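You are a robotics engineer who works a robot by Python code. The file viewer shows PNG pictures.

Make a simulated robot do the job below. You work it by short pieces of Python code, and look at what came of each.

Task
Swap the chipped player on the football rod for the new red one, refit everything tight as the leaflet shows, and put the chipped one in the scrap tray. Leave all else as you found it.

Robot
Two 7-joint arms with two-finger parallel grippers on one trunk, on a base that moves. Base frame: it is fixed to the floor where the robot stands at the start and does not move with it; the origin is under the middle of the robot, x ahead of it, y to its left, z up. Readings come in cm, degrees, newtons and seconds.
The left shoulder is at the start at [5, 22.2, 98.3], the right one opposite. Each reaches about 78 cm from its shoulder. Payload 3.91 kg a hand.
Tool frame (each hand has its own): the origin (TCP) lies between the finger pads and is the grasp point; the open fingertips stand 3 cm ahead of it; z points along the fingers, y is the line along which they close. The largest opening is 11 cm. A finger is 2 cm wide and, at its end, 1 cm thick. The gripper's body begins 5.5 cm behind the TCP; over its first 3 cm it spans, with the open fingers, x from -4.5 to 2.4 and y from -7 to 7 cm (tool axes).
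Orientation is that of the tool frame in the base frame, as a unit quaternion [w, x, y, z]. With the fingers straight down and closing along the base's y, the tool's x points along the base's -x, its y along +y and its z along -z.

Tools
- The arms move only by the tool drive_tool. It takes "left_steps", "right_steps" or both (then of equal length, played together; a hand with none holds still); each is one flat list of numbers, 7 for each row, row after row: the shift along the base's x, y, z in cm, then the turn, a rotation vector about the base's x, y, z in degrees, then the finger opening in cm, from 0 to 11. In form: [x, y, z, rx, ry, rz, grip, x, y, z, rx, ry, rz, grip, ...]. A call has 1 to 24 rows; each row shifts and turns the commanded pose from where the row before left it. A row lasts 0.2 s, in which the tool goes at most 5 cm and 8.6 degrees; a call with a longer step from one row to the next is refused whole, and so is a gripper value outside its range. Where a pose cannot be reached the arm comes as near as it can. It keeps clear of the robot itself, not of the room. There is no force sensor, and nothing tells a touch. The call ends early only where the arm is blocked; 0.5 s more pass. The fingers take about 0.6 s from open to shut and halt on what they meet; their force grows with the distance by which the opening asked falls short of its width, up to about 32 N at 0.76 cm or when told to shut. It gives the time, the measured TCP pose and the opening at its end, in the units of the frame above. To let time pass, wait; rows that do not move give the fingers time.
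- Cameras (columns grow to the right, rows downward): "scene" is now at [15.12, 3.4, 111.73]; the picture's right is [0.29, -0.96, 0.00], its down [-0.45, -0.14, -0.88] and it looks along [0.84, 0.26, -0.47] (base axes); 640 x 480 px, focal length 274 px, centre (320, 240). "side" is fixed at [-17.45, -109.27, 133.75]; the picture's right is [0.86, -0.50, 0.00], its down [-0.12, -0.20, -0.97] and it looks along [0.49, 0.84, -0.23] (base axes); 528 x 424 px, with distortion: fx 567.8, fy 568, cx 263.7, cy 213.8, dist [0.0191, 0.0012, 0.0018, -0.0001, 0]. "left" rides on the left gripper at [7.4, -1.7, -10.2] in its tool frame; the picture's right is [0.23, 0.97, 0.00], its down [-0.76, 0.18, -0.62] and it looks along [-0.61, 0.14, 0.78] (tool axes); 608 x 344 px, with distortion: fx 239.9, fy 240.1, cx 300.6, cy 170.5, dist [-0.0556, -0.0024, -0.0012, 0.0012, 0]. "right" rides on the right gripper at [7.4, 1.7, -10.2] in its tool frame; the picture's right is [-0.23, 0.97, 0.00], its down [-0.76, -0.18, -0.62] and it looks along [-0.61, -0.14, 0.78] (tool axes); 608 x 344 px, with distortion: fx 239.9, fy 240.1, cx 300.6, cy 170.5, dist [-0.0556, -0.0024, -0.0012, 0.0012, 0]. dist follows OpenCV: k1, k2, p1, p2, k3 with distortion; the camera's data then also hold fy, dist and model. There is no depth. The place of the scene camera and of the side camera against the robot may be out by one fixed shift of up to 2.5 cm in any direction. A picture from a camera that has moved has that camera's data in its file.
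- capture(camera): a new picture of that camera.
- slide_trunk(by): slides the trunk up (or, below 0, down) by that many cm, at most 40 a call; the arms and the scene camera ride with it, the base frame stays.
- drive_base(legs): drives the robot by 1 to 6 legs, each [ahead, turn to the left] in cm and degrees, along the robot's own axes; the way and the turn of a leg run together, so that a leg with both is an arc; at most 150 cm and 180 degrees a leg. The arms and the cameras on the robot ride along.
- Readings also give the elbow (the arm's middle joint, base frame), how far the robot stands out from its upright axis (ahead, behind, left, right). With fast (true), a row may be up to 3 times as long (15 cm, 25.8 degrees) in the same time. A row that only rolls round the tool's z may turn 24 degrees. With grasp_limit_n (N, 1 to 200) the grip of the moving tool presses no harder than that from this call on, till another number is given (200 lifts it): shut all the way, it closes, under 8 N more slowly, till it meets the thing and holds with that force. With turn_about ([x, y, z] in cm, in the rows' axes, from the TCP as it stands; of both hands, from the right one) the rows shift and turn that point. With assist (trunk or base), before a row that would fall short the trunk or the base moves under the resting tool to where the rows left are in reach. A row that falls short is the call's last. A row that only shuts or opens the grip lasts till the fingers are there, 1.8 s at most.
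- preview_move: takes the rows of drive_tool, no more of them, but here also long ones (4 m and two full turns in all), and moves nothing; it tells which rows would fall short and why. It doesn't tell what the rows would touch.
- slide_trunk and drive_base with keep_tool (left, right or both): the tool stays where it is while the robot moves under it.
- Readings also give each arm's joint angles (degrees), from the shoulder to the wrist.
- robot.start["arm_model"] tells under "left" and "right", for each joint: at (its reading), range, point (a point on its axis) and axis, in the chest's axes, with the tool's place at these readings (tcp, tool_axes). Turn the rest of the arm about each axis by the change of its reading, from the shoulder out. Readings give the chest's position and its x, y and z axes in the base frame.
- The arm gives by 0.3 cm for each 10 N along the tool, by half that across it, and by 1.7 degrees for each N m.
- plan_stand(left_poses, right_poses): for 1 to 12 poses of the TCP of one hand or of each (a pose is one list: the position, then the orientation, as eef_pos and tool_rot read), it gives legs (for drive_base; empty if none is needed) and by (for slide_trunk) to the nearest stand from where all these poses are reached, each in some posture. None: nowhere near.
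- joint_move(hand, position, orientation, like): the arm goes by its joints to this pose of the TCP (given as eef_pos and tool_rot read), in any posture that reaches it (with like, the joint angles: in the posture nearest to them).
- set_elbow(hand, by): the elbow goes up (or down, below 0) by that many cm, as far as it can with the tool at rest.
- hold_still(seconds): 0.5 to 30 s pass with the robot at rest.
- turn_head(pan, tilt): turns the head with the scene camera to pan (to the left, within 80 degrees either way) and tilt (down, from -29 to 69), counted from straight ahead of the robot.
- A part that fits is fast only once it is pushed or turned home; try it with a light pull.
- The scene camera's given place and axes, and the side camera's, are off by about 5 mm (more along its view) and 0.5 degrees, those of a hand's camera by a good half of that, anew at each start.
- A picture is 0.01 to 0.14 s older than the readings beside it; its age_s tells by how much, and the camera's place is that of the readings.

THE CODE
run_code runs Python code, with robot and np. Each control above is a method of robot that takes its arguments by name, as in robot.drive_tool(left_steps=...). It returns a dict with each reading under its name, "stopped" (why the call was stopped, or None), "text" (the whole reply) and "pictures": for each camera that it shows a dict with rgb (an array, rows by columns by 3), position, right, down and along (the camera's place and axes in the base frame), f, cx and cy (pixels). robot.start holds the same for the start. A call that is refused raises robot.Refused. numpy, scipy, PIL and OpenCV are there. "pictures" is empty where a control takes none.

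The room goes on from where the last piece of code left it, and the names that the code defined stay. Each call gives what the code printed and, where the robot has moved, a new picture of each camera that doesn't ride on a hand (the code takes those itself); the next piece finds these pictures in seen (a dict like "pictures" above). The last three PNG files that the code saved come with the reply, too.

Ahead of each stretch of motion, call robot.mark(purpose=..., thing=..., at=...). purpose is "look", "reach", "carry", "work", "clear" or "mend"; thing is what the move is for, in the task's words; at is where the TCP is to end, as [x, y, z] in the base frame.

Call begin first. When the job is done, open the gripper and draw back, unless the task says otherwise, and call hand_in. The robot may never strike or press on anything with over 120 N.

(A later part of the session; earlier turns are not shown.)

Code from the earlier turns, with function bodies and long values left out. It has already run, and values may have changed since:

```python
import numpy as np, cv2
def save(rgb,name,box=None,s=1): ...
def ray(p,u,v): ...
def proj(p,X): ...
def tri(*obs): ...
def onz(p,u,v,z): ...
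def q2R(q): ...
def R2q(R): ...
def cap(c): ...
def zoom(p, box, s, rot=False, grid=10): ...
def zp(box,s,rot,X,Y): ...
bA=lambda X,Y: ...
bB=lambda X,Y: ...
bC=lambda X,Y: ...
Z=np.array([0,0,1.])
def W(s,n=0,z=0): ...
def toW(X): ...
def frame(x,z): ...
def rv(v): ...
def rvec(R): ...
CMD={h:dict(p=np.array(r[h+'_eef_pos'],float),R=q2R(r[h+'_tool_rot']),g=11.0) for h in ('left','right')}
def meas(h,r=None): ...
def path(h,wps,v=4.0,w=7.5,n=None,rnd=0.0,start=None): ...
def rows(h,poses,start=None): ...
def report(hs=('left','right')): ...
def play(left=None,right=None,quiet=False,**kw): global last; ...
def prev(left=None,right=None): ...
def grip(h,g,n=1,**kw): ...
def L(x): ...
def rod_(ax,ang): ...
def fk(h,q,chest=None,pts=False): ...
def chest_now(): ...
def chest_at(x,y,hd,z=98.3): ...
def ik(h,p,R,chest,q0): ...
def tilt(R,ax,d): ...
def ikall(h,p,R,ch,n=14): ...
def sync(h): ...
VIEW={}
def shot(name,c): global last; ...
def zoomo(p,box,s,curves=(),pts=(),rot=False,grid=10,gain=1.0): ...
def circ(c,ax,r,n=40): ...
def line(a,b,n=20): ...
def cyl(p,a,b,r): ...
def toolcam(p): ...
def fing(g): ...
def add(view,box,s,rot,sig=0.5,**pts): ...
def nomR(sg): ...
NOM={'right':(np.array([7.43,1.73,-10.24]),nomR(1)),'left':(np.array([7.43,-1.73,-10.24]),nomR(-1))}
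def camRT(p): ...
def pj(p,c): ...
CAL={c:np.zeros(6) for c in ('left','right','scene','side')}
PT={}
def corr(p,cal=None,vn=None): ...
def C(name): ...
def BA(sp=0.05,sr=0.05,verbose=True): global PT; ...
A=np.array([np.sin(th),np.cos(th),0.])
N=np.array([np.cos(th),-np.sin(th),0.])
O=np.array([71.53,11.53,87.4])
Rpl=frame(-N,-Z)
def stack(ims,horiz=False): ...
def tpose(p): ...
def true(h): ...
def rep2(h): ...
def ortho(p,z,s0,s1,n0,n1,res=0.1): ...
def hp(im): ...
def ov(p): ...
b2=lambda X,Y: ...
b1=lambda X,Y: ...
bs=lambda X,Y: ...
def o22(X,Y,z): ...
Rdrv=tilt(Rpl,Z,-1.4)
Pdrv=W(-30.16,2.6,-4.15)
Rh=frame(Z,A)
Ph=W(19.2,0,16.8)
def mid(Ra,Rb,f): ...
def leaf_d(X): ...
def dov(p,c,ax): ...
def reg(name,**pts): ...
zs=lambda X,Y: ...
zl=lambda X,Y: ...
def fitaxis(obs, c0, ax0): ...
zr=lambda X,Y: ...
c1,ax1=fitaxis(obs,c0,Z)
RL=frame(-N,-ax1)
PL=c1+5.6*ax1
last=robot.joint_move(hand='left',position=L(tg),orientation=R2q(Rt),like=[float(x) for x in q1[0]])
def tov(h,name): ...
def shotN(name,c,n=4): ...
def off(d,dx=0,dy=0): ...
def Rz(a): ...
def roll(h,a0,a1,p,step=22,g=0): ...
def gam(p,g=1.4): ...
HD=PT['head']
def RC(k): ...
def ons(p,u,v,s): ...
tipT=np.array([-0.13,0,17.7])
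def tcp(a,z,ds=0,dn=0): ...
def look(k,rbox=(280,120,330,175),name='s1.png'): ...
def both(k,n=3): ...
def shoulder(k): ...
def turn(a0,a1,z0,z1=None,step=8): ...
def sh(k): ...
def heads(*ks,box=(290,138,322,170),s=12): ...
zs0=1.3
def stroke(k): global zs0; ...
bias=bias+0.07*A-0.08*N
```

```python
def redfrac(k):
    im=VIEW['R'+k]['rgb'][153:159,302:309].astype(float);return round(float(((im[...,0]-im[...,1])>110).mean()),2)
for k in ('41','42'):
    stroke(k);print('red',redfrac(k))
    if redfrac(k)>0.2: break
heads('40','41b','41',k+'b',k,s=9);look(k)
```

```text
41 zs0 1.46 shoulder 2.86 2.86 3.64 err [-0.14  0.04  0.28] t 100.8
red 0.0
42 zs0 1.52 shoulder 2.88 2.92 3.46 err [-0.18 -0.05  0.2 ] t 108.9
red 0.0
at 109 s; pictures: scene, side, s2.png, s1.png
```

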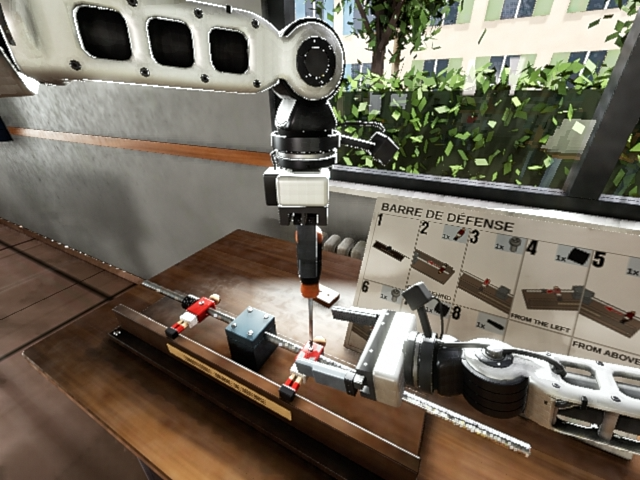

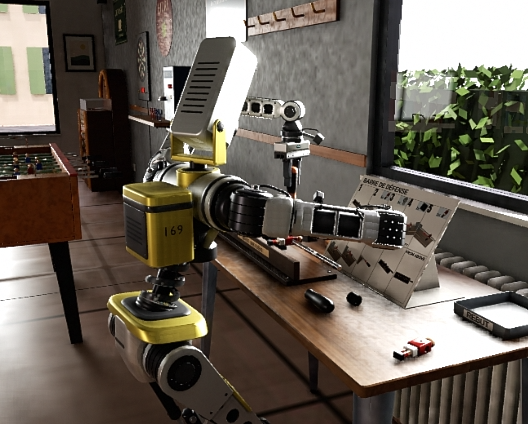

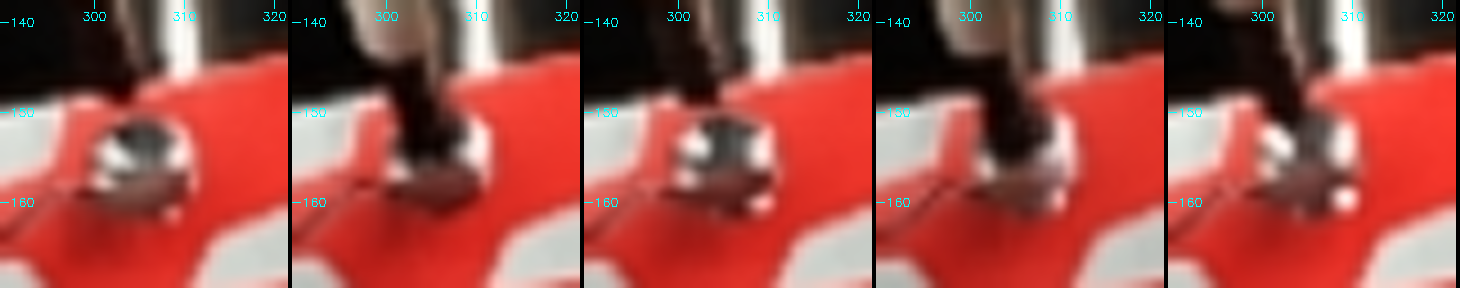

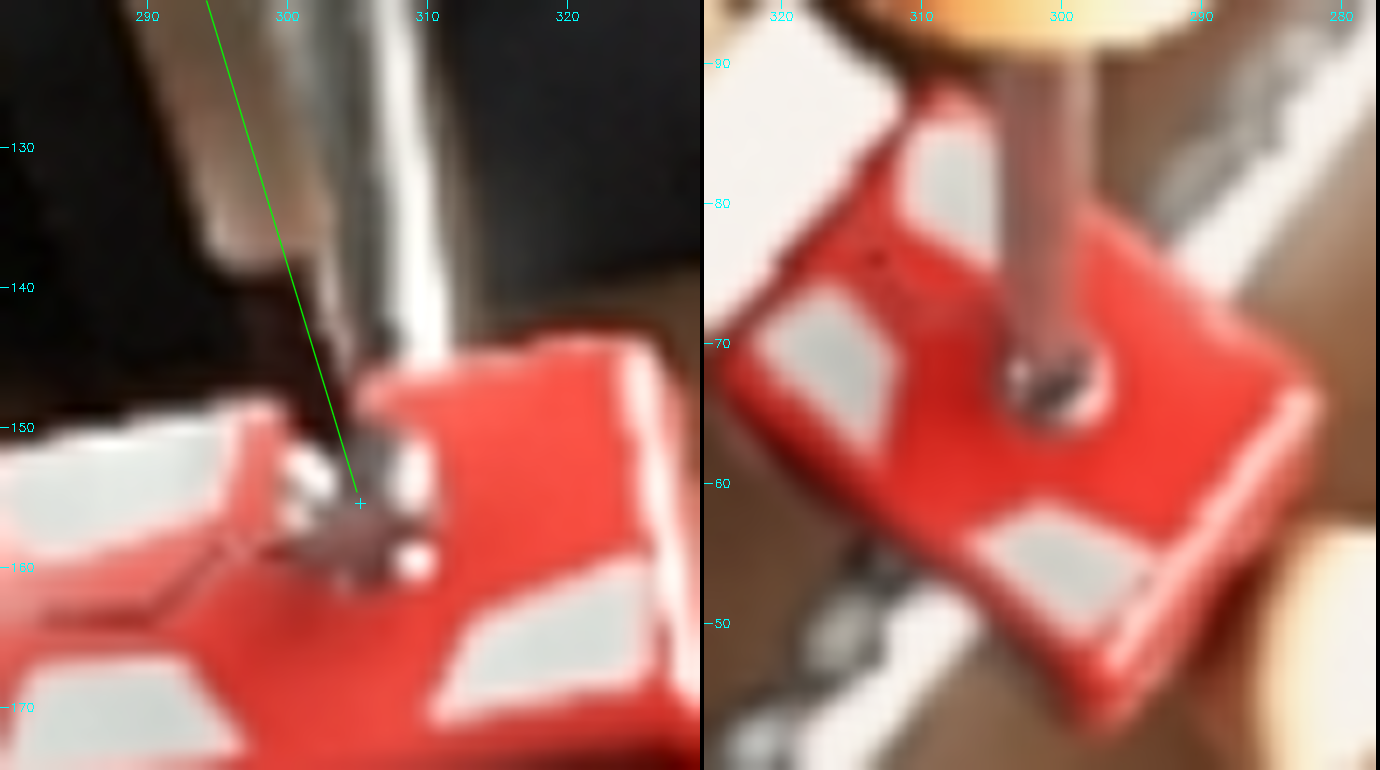

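```python
report(['left'])
for k in ('35','38','39','40','41','42'):
    p_,R_=tpose(VIEW['L'+k]);print(k,toW(p_),toW(VIEW['L'+k]['tp']),sh(k))
print(last['text'])
save(stack([zoom(VIEW['L'+k],(262,50,342,225),4,True) for k in ('35','40','41','42')],True),'s1.png')
```

```text
left pos [ 73.93  32.15 107.63] rod [2.076e+01 1.000e-02 2.023e+01] err(s,n,z) [-0.29  0.13 -0.34] rot err [0.16 0.03 0.17] grip 2.87 q [139.5, 30.2, -122.6, 95.3, 130.7, -85.0, 156.0] elb [53.08, 52.3, 127.82]
35 [21.07 -0.04 20.24] [20.92  0.03 20.17] 3.6
38 [20.89 -0.17 20.37] [20.84  0.12 20.25] 3.64
39 [20.97 -0.13 20.34] [20.81  0.26 20.31] 3.6
40 [20.94 -0.21 20.33] [20.96 -0.07 20.21] 3.66
41 [20.94 -0.25 20.31] [ 2.085e+01 -2.000e-02  2.011e+01] 3.64
42 [20.97 -0.26 20.24] [2.076e+01 1.000e-02 2.023e+01] 3.46
time_s: 108.9
left_eef_pos: [73.93, 32.15, 107.63]
left_tool_rot: [-0.001, 0.812, -0.584, -0.001]
left_grip_width: 2.87
left_joint angles: [139.5, 30.2, -122.6, 95.3, 130.7, -85.0, 156.0]
left_elbow: [53.08, 52.3, 127.82]
right_eef_pos: [73.31, 28.3, 93.07]
right_tool_rot: [-0.418, 0.581, 0.515, 0.471]
right_grip_width: 9.97
right_joint angles: [80.7, 29.1, -100.7, 106.8, -11.9, -0.1, -90.4]
right_elbow: [65.75, -17.9, 103.68]
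left joints allow a turn about the tool's z of: [340.0, -30.0]
trunk travel left (down, up): [-32.5, 15.7]
robot x, y, heading: [32.59, 15.64, 3.5]
stands out: [48.5, 29.3, 43.0, 41.1]
chest position: [32.23, 15.27, 108.17]
chest axes: [[0.9983, 0.059, 0.0001], [-0.059, 0.9983, 0.0002], [-0.0001, -0.0002, 1.0]]
head pan, tilt: [17.0, 28.3]
at 109 s; pictures: s1.png
```

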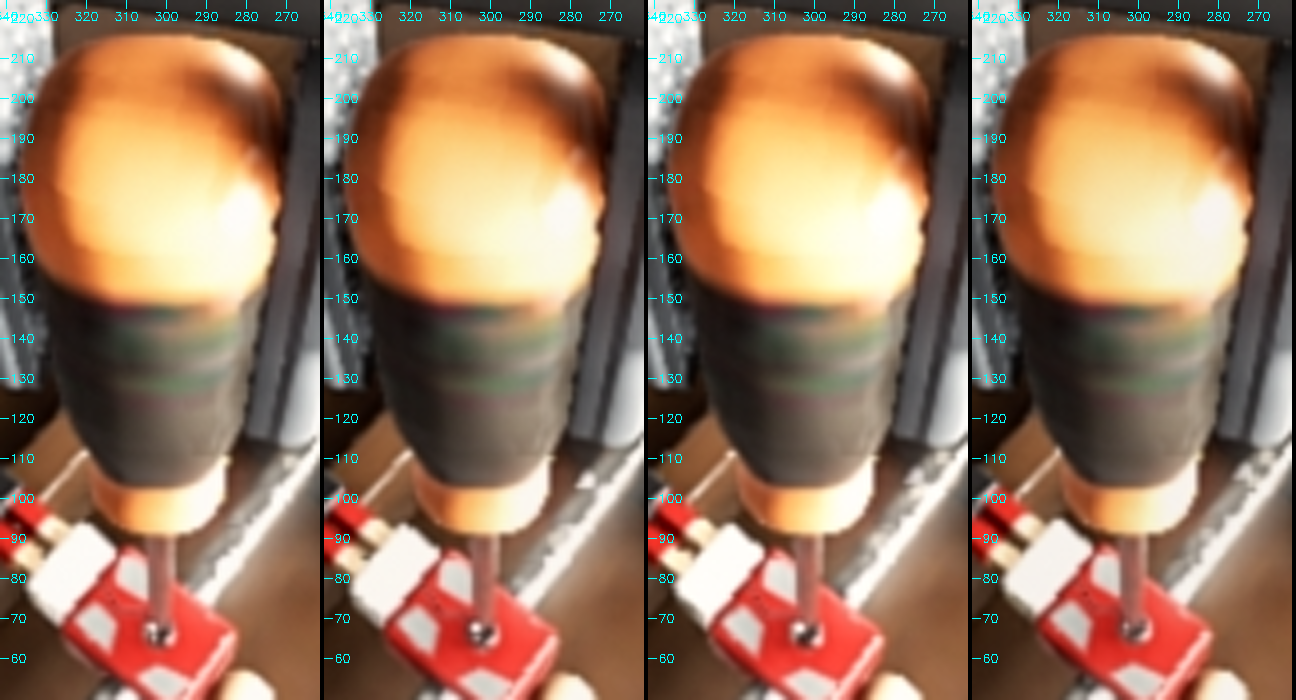

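```python
def rows(h,poses,start=None):
    c=start or CMD[h];p0,R=c['p'],c['R'];o=[];prevd=np.zeros(3)
    for p2,R2,g in poses:
        d=np.round(p2-p0,2);o+=list(np.round(d-prevd,2))+list(rvec(R2@R.T))+[min(max(g,0),11)];prevd=d;R=R2
    return [float(x) for x in o]
CMD['left']['p']=CMD['left']['p']-0.36*Z
zs0=1.45
play(left=[(tcp(115,2.9),Rz(115),0)],quiet=True)
def stroke(k):
    global zs0
    zl=CMD['left']['p'][2]-17.7-O[2]
    t=turn(115,-155,zl,step=22)+[(tcp(-155,zs0+d),Rz(-155),0) for d in (0.85,0.5,0.2,0)]
    play(left=t,quiet=True);shotN('R'+k+'a','right',2)
    play(left=turn(-155,115,zs0,zs0,step=20),quiet=True);shotN('R'+k+'b','right',2);e=(toW(meas('left')[0])-toW(CMD['left']['p'])).round(2)
    zs0+=0.06
    play(left=[(tcp(115,zs0+d),Rz(115),0) for d in (0.5,1.1,1.35)],quiet=True);both(k)
    print(k,'zs0',round(zs0,2),'shoulder',sh(k+'a'),sh(k+'b'),sh(k),'err seated',e,'err lifted',(toW(meas('left')[0])-toW(CMD['left']['p'])).round(2),'t',last['time_s'])
stroke('43');heads('42','43a','43b','43');look('43')
```

```text
43 zs0 1.51 shoulder 2.94 2.96 4.0 err seated [-0.24  0.01  0.35] err lifted [-0.09  0.13 -0.02] t 117.5
at 118 s; pictures: scene, side, s2.png, s1.png
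```

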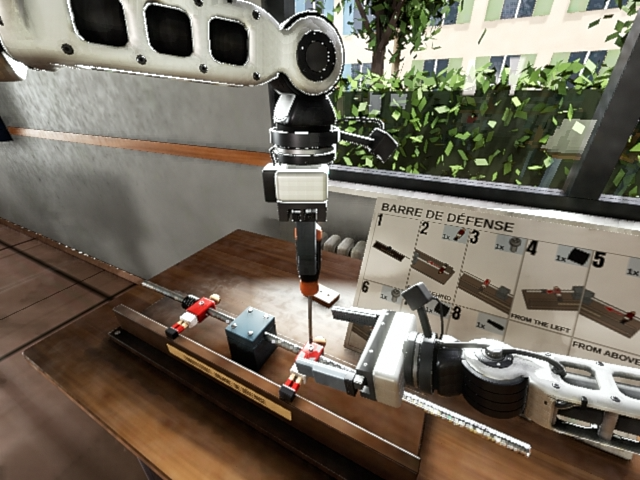

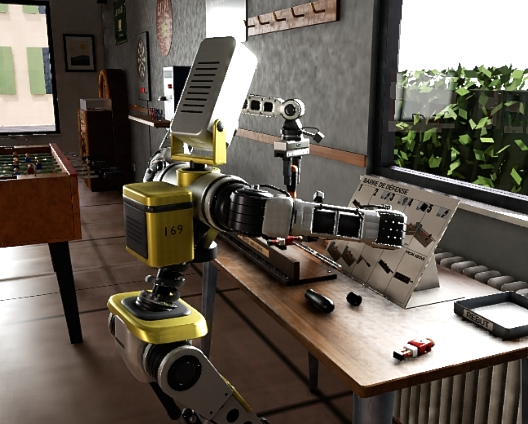

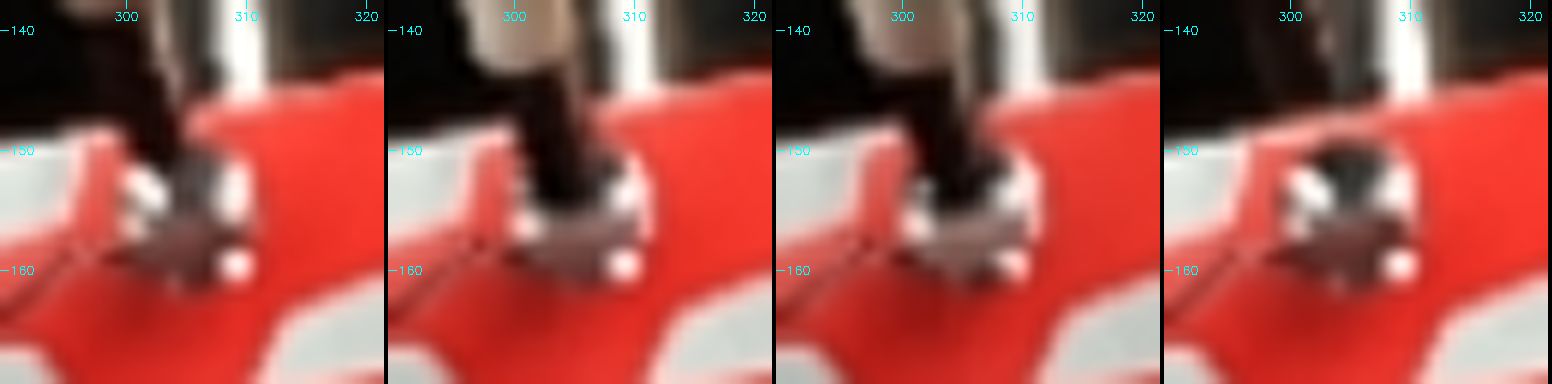

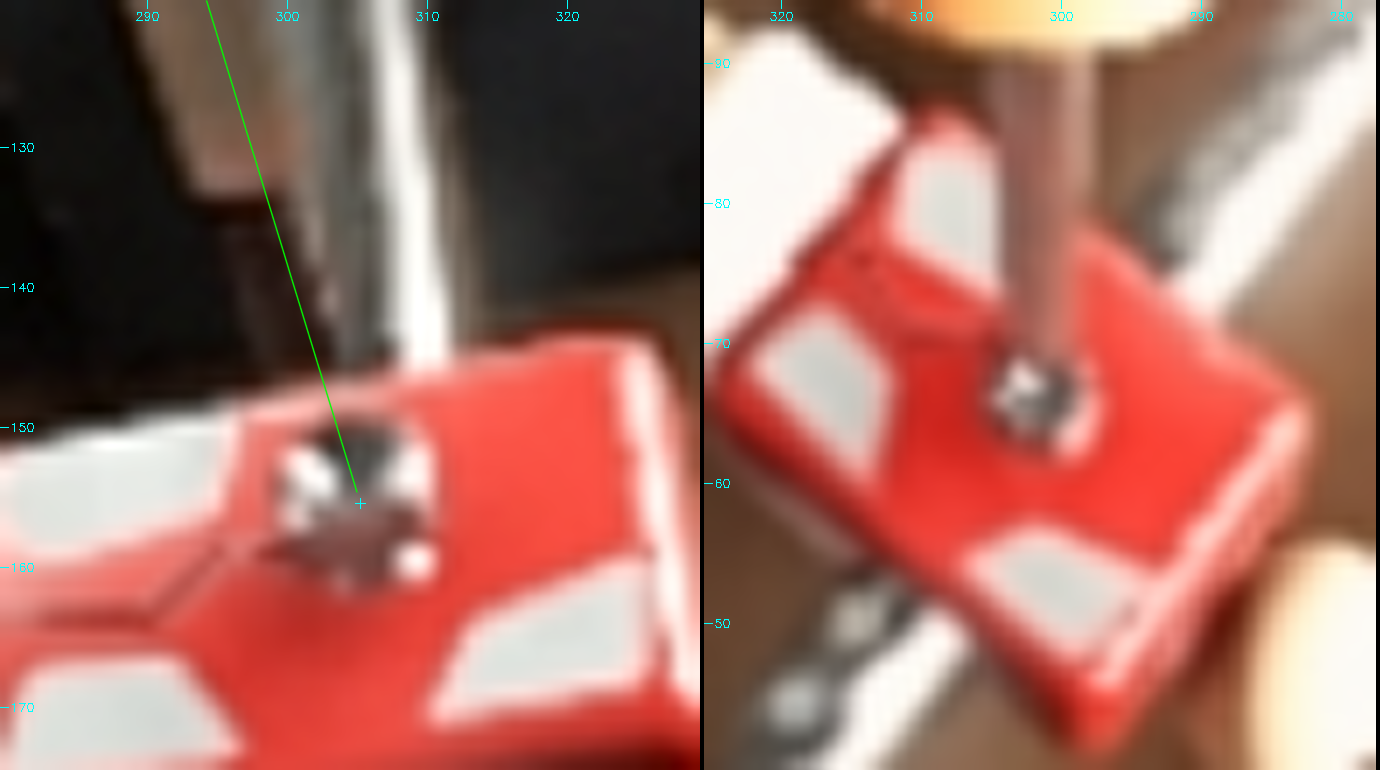

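```python
bias=bias+0.04*N
def diffk(k1,k2): return round(float(np.abs(VIEW['R'+k1]['rgb'][150:162,299:312].astype(float)-VIEW['R'+k2]['rgb'][150:162,299:312]).mean()),1)
pk='43'
for k in ('44','45'):
    stroke(k);d=diffk(pk,k);print('red',redfrac(k),'diff',d,diffk('42','43'));pk=k
    if redfrac(k)>0.2 or d>35: break
heads('43','44b','44',k+'b',k,s=9);look(k)
```

```text
44 zs0 1.57 shoulder 3.04 2.96 3.9 err seated [-0.15  0.1   0.29] err lifted [-0.17  0.26 -0.05] t 125.8
red 0.0 diff 13.4 10.1
45 zs0 1.63 shoulder 2.98 2.94 4.1 err seated [-0.28  0.07  0.31] err lifted [-0.27  0.1  -0.17] t 134.0
red 0.0 diff 17.0 10.1
at 134 s; pictures: scene, side, s2.png, s1.png
```

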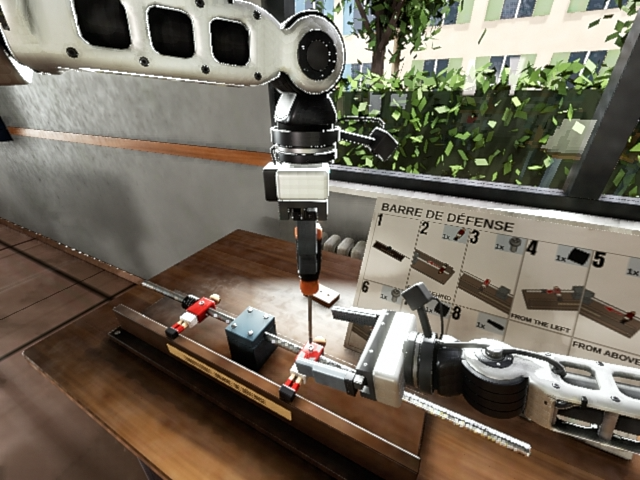

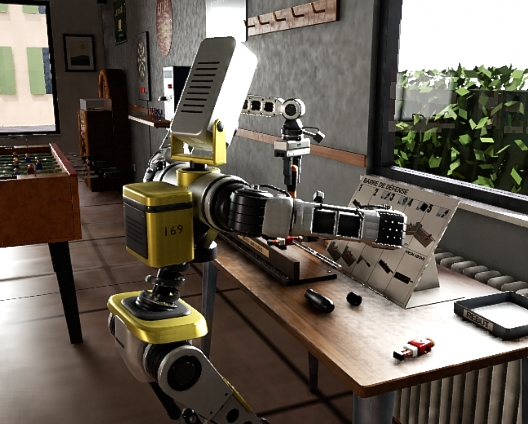

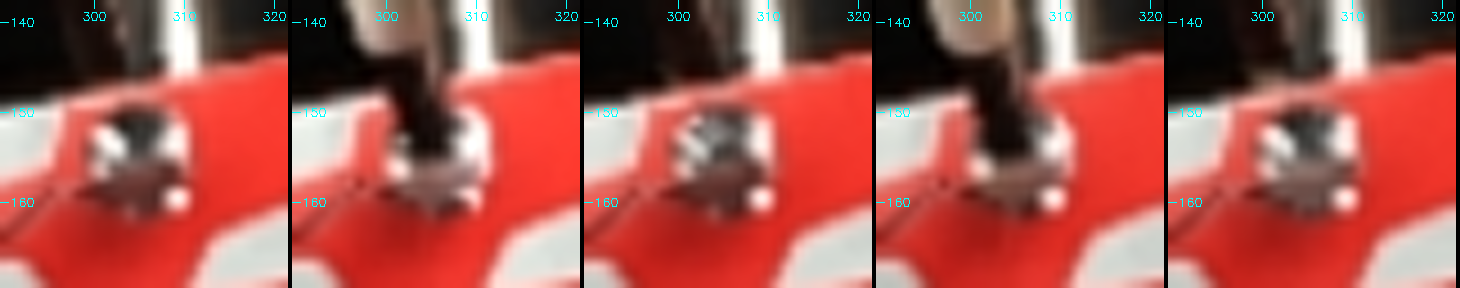

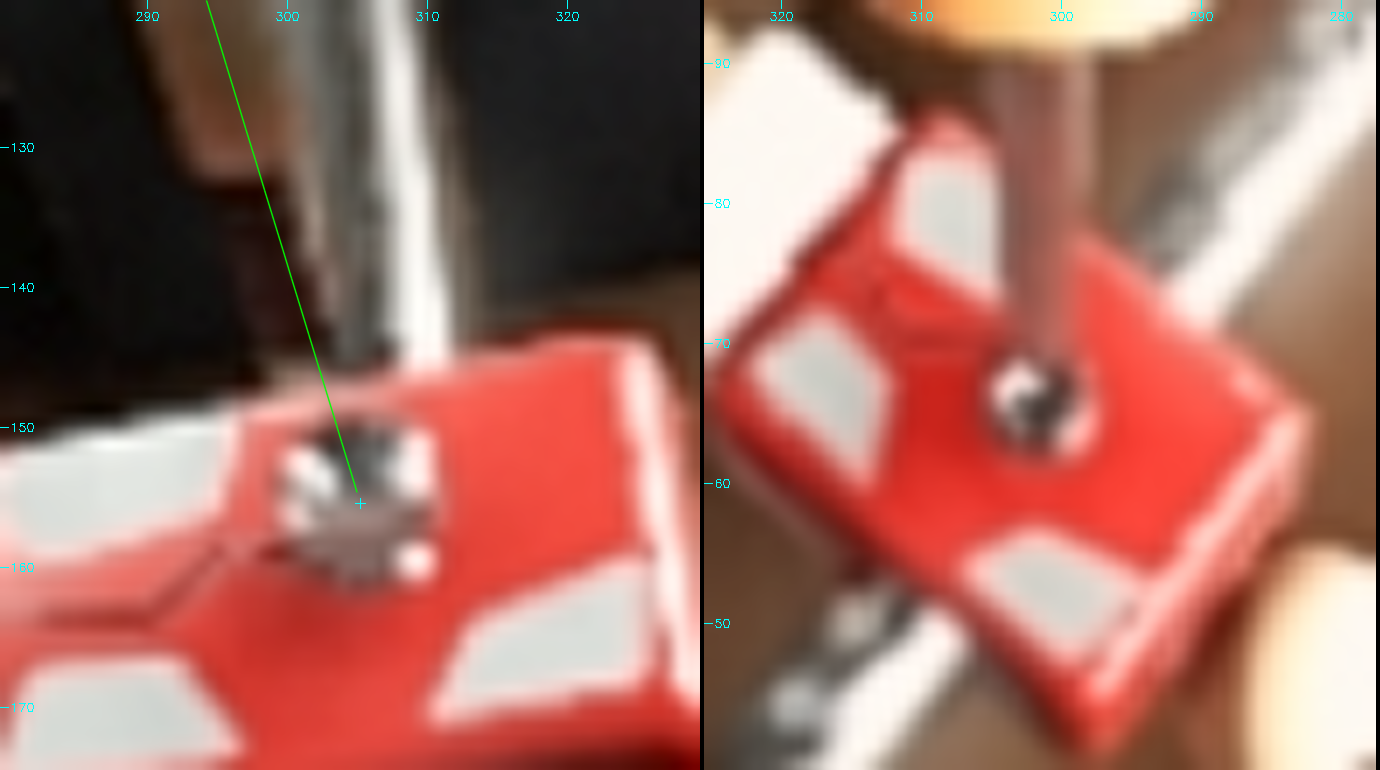

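```python
robot.mark(purpose="reach",thing="screwdriver (right hand takes it back)",at=L(Ph))
CMD['left']['p']=CMD['left']['p']-0.08*A
pl=CMD['left']['p']
tl=roll('left',115,0,pl)
tl+=path('left',[(PL,RL,0)],n=4,start=dict(p=pl,R=Rz(0),g=0))
tr=[(CMD['right']['p'],CMD['right']['R'],10)]*3+path('right',[(W(16,0,15.5),Rh,7),(Ph,Rh,4.6)],v=2.2,rnd=1.5)
print(len(tl),len(tr));prev(left=tl+[tl[-1]]*(len(tr)-len(tl)),right=tr)
play(left=tl,right=tr)
for k,c in (('R46','right'),('S46','scene'),('L46','left')): shot(k,c)
save(stack([zoom(VIEW['R28'],(170,0,380,215),3.5),zoom(VIEW['R46'],(170,0,380,215),3.5)],True),'s1.png')
```

```text
11 12
every row is in reach
t 136.8
left pos [ 74.08  31.99 109.88] rod [20.62  0.17 22.48] err(s,n,z) [-0.1   0.18  0.09] rot err [-0.01 -0.05  0.06] grip 2.87 q [129.8, 31.4, -105.4, 91.4, 121.5, -98.9, 47.0] elb [55.68, 52.79, 124.73]
right pos [ 73.81  30.34 104.34] rod [18.95  0.1  16.94] err(s,n,z) [-0.25  0.1   0.14] rot err [-0.26  0.42 -0.2 ] grip 4.63 q [82.7, 27.3, -89.1, 107.9, -10.3, -0.8, -86.3] elb [66.44, -16.79, 104.74]
at 137 s; pictures: scene, side, s1.png
```

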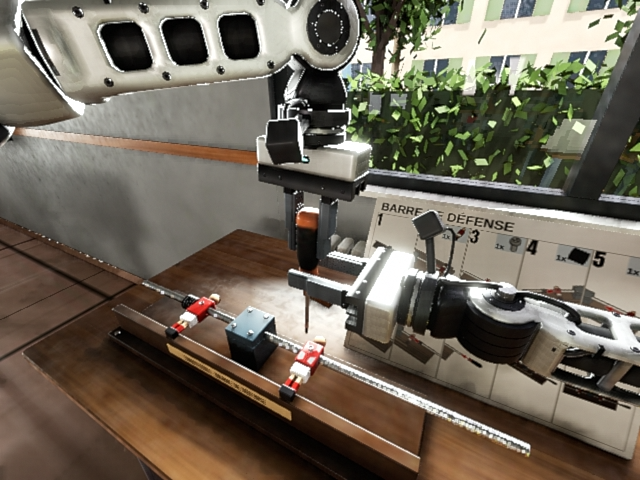

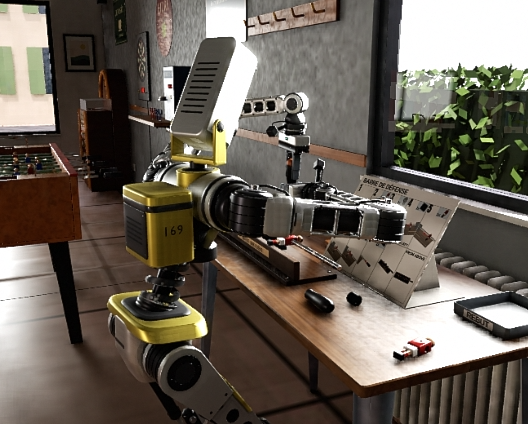

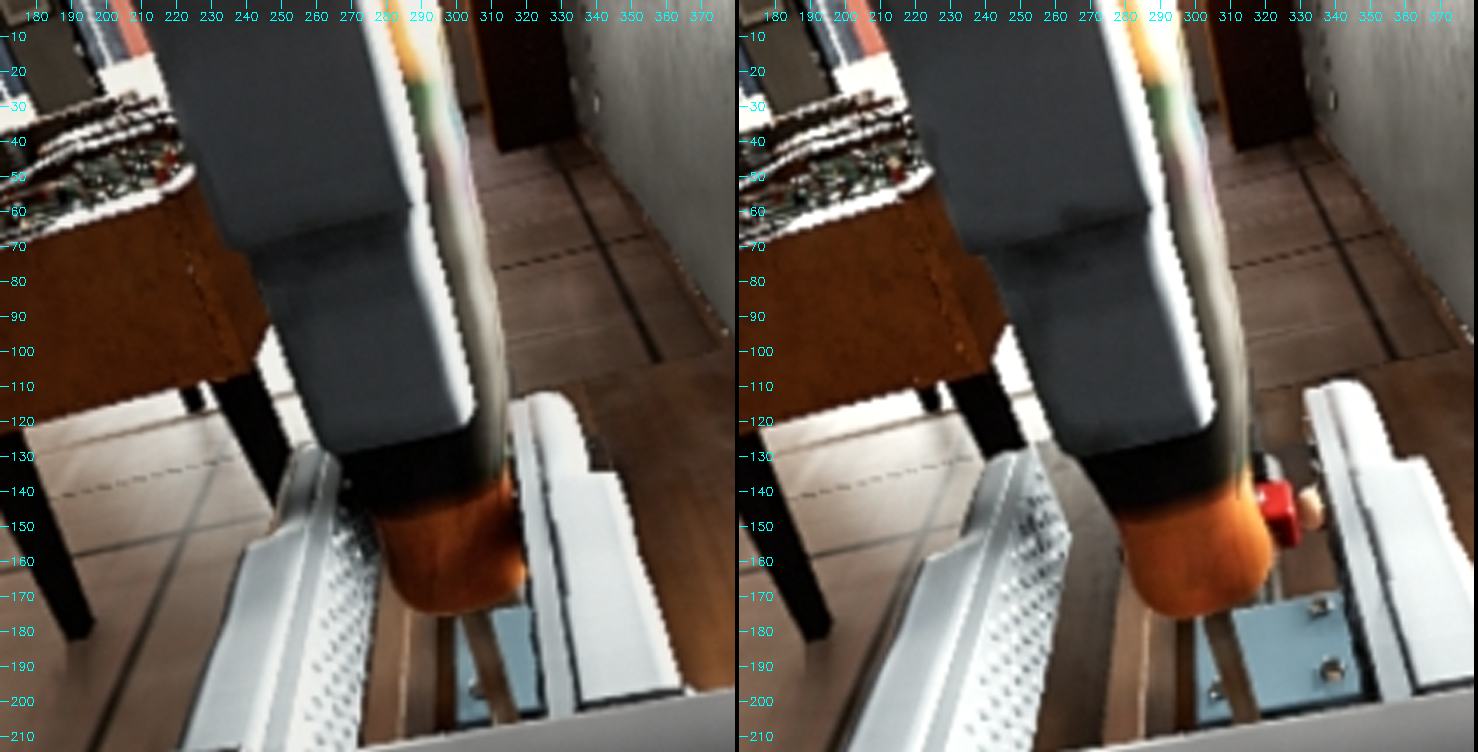

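```python
grip('right',0)
robot.mark(purpose="clear",thing="screwdriver (left hand lets go)",at=L(c1+12.7*ax1))
grip('left',5,quiet=True)
play(left=path('left',[(c1+12.7*ax1,RL,5)],v=3.5),quiet=True)
shot('R47','right')
robot.mark(purpose="carry",thing="screwdriver (lay it back in its place)",at=L(Pdrv))
tr=path('right',[(W(5,-2,17.5),mid(Rdrv,Rh,0.88),0),(W(-17,-3,14),mid(Rdrv,Rh,0.45),0),(W(-30,1,4),Rdrv,0),(Pdrv+1.2*Z,Rdrv,0)],v=4,rnd=3)
c=CMD['left'];Ppre=W(21.1,-0.15,8.0)
tl=[(c['p'],c['R'],5)]*7+path('left',[(Ppre,Rpl,2.6)],n=len(tr)-7)
print(len(tr));prev(left=tl,right=tr)
play(left=tl,right=tr)
shot('R48','right');shotN('L48','left')
save(stack([VIEW[k]['rgb'][:230,150:450] for k in ('R24','R47','R48')],True),'s1.png',s=1.7)
p=C('L48');save(zoomo(p,(220,20,380,180),6,tov('left','L48'),[HD+0.4*Z],rot=True),'s2.png')
```

```text
t 137.3
right pos [ 73.82  30.34 104.33] rod [18.95  0.11 16.93] err(s,n,z) [-0.25  0.11  0.13] rot err [-0.11  0.01 -0.15] grip 2.66 q [82.4, 27.3, -88.9, 107.9, -10.6, -0.8, -86.6] elb [66.24, -16.86, 104.43]
22
every row is in reach
t 144.4
left pos [74.   32.42 95.48] rod [21.04  0.05  8.08] err(s,n,z) [-0.06  0.2   0.08] rot err [-0.12 -0.11  0.31] grip 2.57 q [115.7, 37.7, -111.7, 105.2, 108.3, -80.0, 52.4] elb [57.53, 55.75, 118.84]
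right pos [ 70.55 -18.71  84.5 ] rod [-30.15   2.51  -2.9 ] err(s,n,z) [ 0.01 -0.09  0.05] rot err [ 0.22 -0.13 -0.  ] grip 2.66 q [98.5, 80.0, -109.8, 115.7, -93.6, 78.9, -132.7] elb [47.53, -35.33, 109.12]
at 144 s; pictures: scene, side, s1.png, s2.png
```

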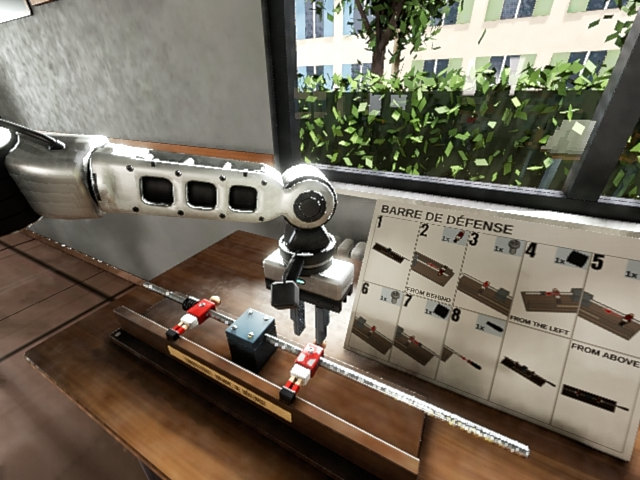

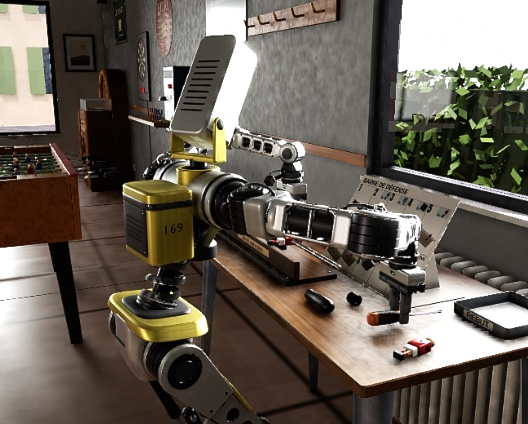

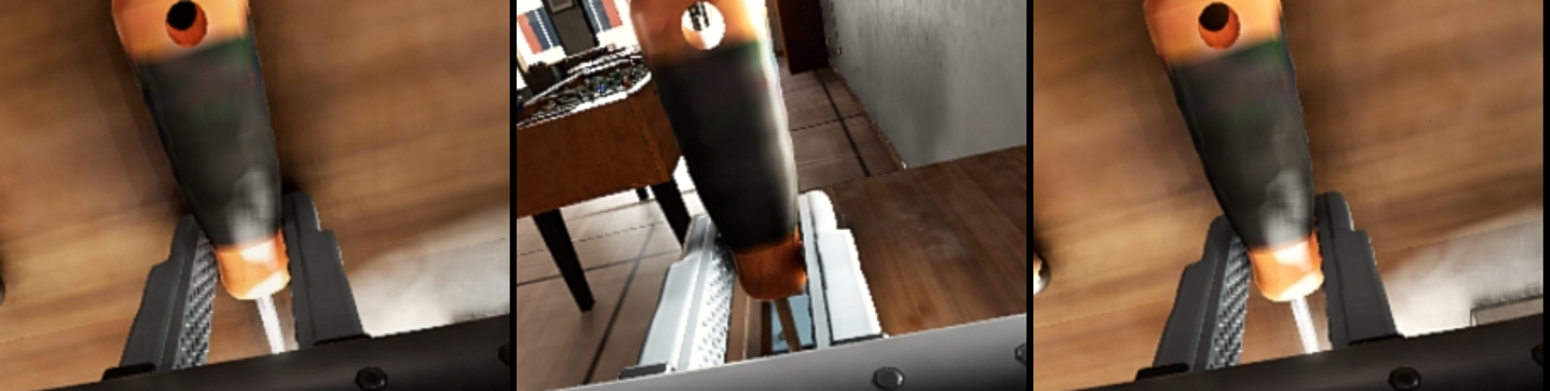

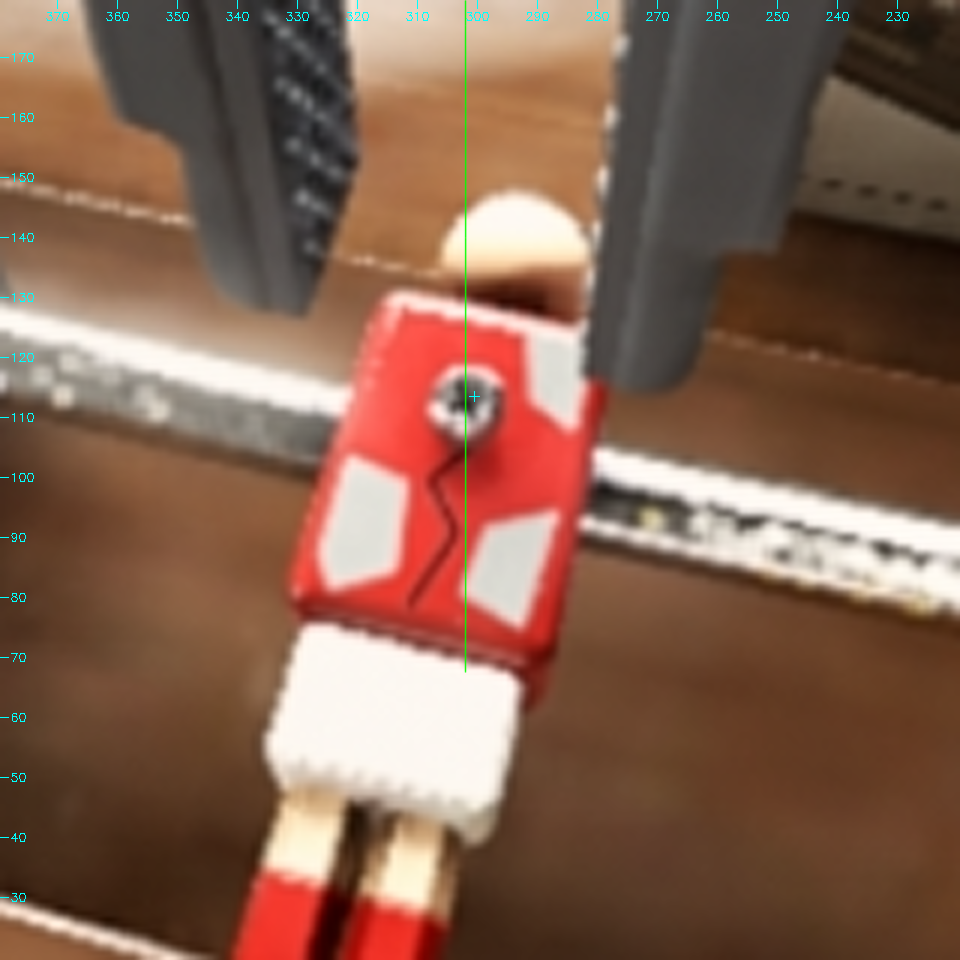

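```python
def toolreg(name):
    # tool pose from the registered camera
    p=VIEW[name];t,R=camRT(C(name));tn,Rn=NOM[p['cam']];d=CAL[p['cam']];tn=tn+Rn@d[:3];Rn=Rn@rv(d[3:]);Rt=R@Rn.T;return t-Rt@tn,Rt
z48=lambda X,Y:zp((220,20,380,180),6,True,X,Y)
reg('L48',k1=z48(351,455),k2=z48(409,479),k3=z48(402,571),k4=z48(460,594),k5=z48(484,525),k6=z48(560,509),k7=z48(522,630),k8=z48(573,434),k9=z48(531,400),k10=z48(526,334),c1=z48(434,481),c2=z48(455,529))
p_,R_=toolreg('L48');print(toW(p_),toW(p_+3*R_[:,2]),'cmd',toW(CMD['left']['p']),np.array([A,N,Z])@R_[:,2])
print([toW(onz(C('L48'),*z48(465,400),87.4+z)) for z in (1.9,2.05,2.2)])
```

```text
L48 [ 0.03 -0.08  0.06 -0.04 -0.03  0.03] 3.0
[21.01 -0.03  8.18] [21.   -0.03  5.18] cmd [21.1  -0.15  8.  ] [-0.00107513  0.00152582 -0.99999598]
[array([21.01,  0.04,  1.9 ]), array([21.  , -0.03,  2.05]), array([20.99, -0.1 ,  2.2 ])]
at 144 s; pictures: none, as the robot has not moved
```

```python
Pscr=W(21.1,-0.15,4.42)
tr=path('right',[(Pdrv+0.03*Z,Rdrv,0)],n=3);tr+=[(tr[-1][0],Rdrv,g) for g in (2.7,3.2,4.4)]
tl=path('left',[(Pscr,Rpl,2.0)],n=6)
robot.mark(purpose="reach",thing="loose screw",at=L(Pscr))
play(left=tl,right=tr)
shot('R49','right');shotN('L49','left');shotN('S49','scene')
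save(stack([VIEW[k]['rgb'][:230,150:450] for k in ('R23','R49')],True),'s1.png',s=2)
p=C('L49');a=zoomo(p,(250,70,350,170),8,tov('left','L49'),[HD+0.4*Z],rot=True,gain=1.3)
save(stack([a,zoom(VIEW['S49'],(280,315,340,375),12)],True),'s2.png')
```

```text
t 146.1
left pos [73.98 32.43 91.86] rod [2.104e+01 2.000e-02 4.460e+00] err(s,n,z) [-0.06  0.17  0.04] rot err [-0.01 -0.11  0.31] grip 2.03 q [111.8, 37.7, -113.4, 106.1, 104.2, -76.4, 53.5] elb [58.33, 55.97, 117.17]
right pos [ 70.67 -18.74  83.4 ] rod [-30.17   2.64  -4.  ] err(s,n,z) [-0.01  0.04  0.12] rot err [ 0.34 -0.02 -0.  ] grip 4.37 q [96.9, 79.6, -110.4, 115.1, -94.6, 76.9, -132.7] elb [47.86, -35.14, 108.83]
at 146 s; pictures: scene, side, s1.png, s2.png
```

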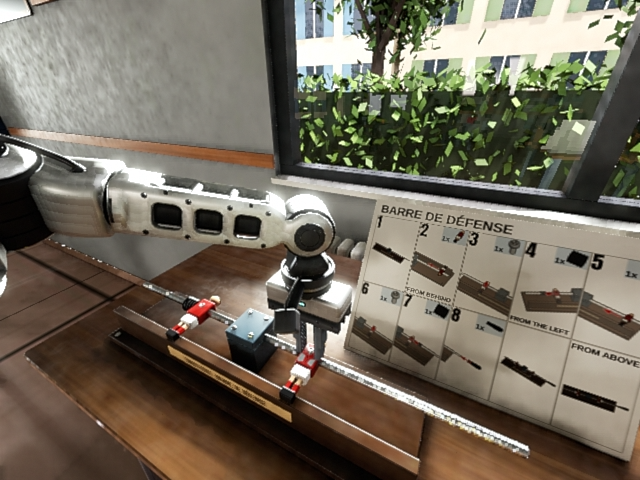

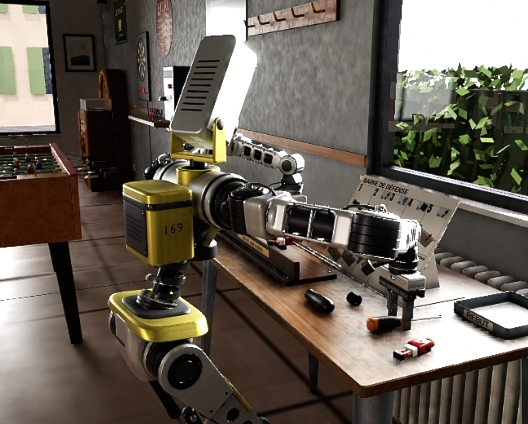

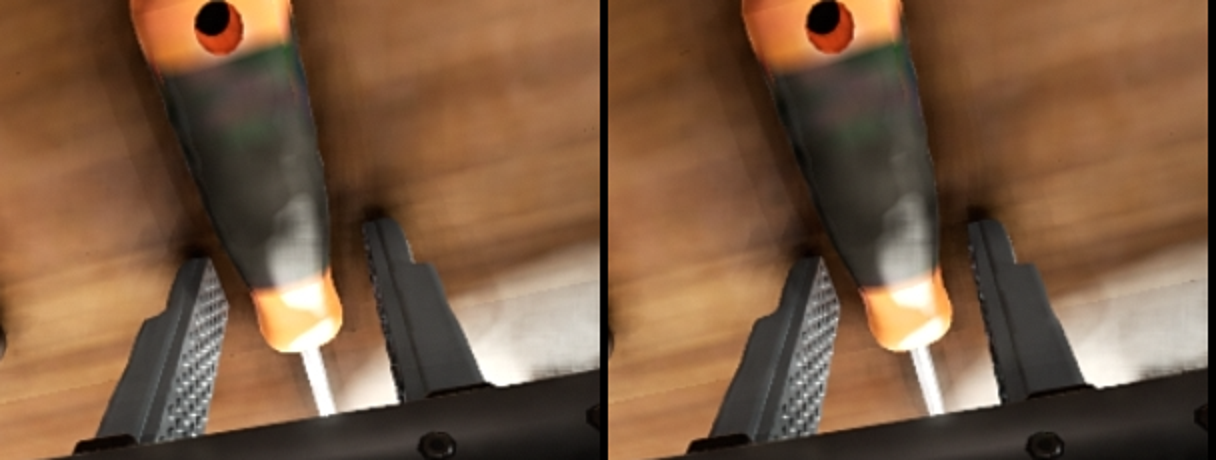

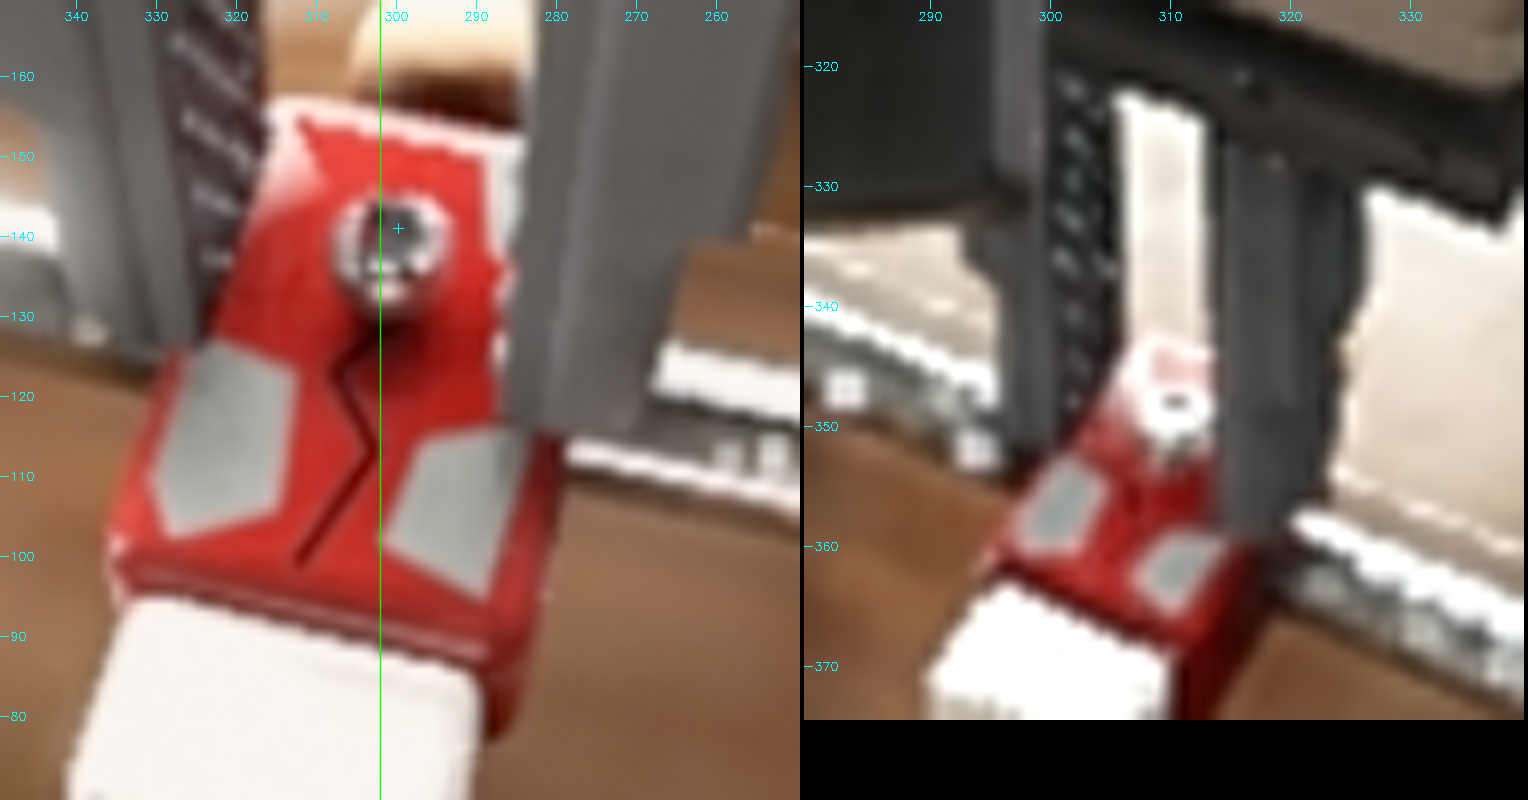

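```python
Pscr=W(21.03,-0.15,4.42)
play(left=[(Pscr,Rpl,1.6),(Pscr,Rpl,1.4)],quiet=True)
grip('left',0,grasp_limit_n=15);shotN('L50','left')
robot.mark(purpose="carry",thing="loose screw (lift it out and hold it aside)",at=L(W(30,-1,12)))
play(left=[(Pscr+d*Z,Rpl,0) for d in (0.15,0.4,0.7,1.1,1.6)]);shotN('L51','left');shotN('S51','scene')
a=zoom(gam(VIEW['L50'],1.3),(265,90,335,170),8,True);b=zoom(gam(VIEW['L51'],1.3),(265,90,335,170),8,True)
save(stack([a,b,zoom(VIEW['S51'],(290,315,335,375),10)],True),'s2.png')
```

```text
t 148.3
left pos [73.99 32.34 91.72] rod [20.95  0.04  4.32] err(s,n,z) [-0.08  0.19 -0.1 ] rot err [0.  0.  0.2] grip 0.79 q [111.7, 37.4, -113.3, 106.0, 104.2, -76.4, 53.6] elb [58.35, 55.66, 117.25]
t 149.7
left pos [73.77 32.33 93.57] rod [20.92 -0.17  6.17] err(s,n,z) [-0.11 -0.02  0.15] rot err [0.  0.  0.2] grip 0.79 q [113.2, 37.8, -111.9, 106.0, 105.8, -78.4, 53.3] elb [58.07, 55.86, 117.85]
at 150 s; pictures: scene, side, s2.png
```

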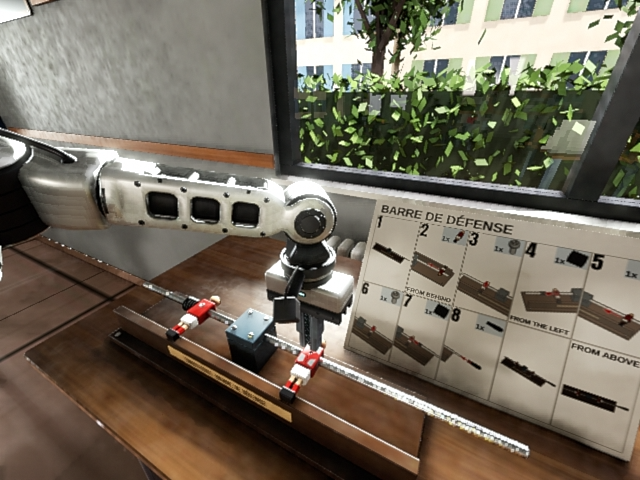

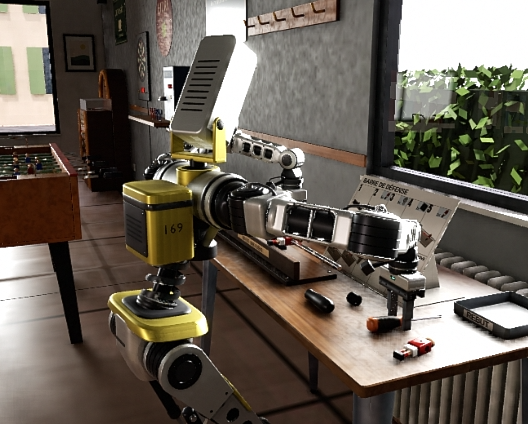

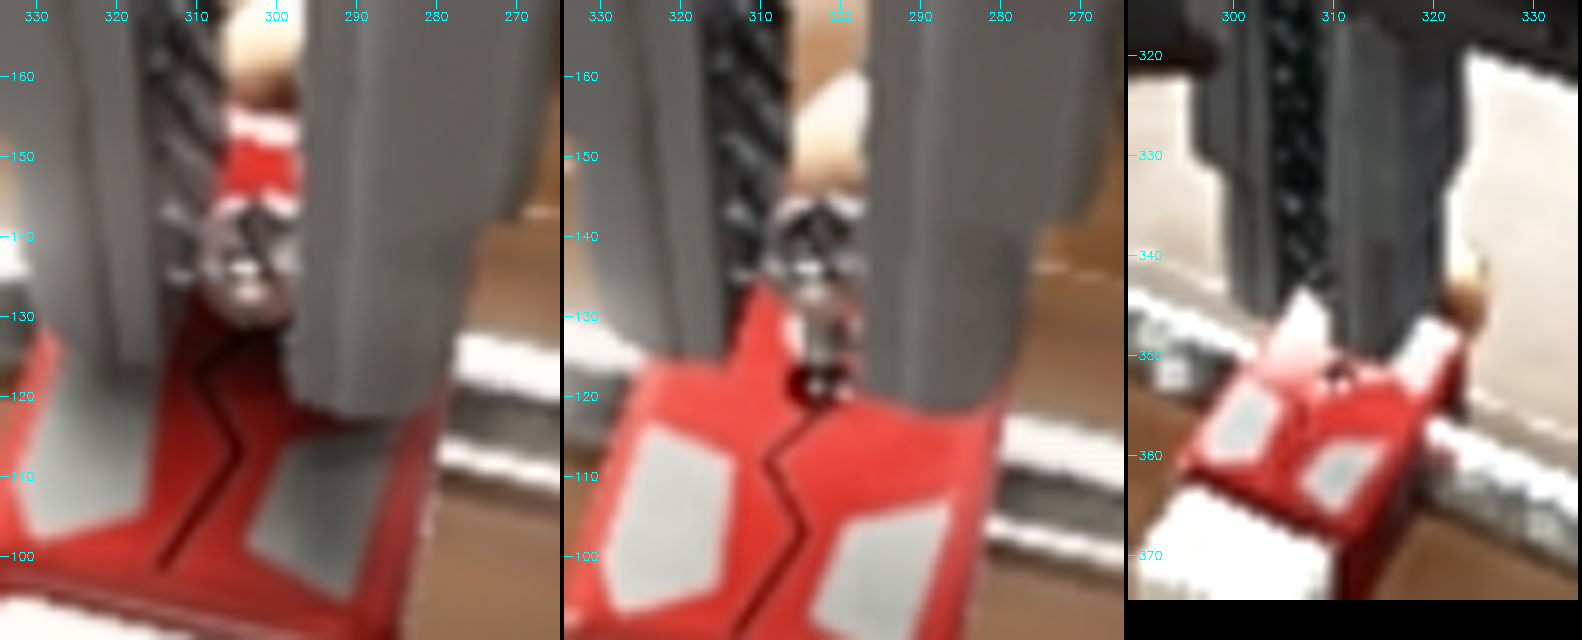

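```python
robot.mark(purpose="reach",thing="chipped player",at=L(W(21.05,-2.3,2.15)))
Ppark=W(40,0,11)
tr=path('right',[(W(-30,2,2.5),Rpl,5),(W(-15,-2.3,7.5),Rpl,5.2),(W(21.05,-2.3,6.5),Rpl,5.2)],v=4.3,rnd=3)
tl=path('left',[(W(22,0,9),Rpl,0),(Ppark,Rpl,0)],v=3,rnd=2)
print(len(tl),len(tr));prev(left=tl+[tl[-1]]*(len(tr)-len(tl)),right=tr)
play(left=tl,right=tr)
shotN('R52','right');shotN('L52','left')
def pov(p): return [np.array([W(21+a,-2.3+b,1.34) for a,b in ((2.6,-1),(2.6,1))]),np.array([W(21+a,-2.3+b,1.34) for a,b in ((-2.6,-1),(-2.6,1))])]+cyl(p,W(5,0,.1),W(30,0,.1),.7)
p=C('R52');save(zoomo(p,(200,20,400,190),6,pov(p)+tov('right','R52'),[PT[k] for k in ('k1','k6','k7','k10')],rot=True),'s1.png')
save(np.rot90(VIEW['L52']['rgb'],2),'s2.png',s=2.5)
```

```text
10 16
every row is in reach
t 153.5
left pos [76.35 51.17 98.59] rod [39.93  0.22 11.19] err(s,n,z) [-0.07  0.22  0.19] rot err [0.  0.  0.2] grip 0.79 q [119.0, 58.5, -113.2, 92.7, 104.8, -91.4, 21.5] elb [49.9, 62.92, 116.12]
right pos [71.68 32.6  93.97] rod [20.95 -2.28  6.57] err(s,n,z) [-0.1   0.02  0.07] rot err [ 0.11 -0.12 -0.15] grip 5.19 q [101.6, -14.2, -96.1, 65.8, -76.2, 86.5, -90.9] elb [65.7, 4.32, 114.24]
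at 153 s; pictures: scene, side, s1.png, s2.png
```

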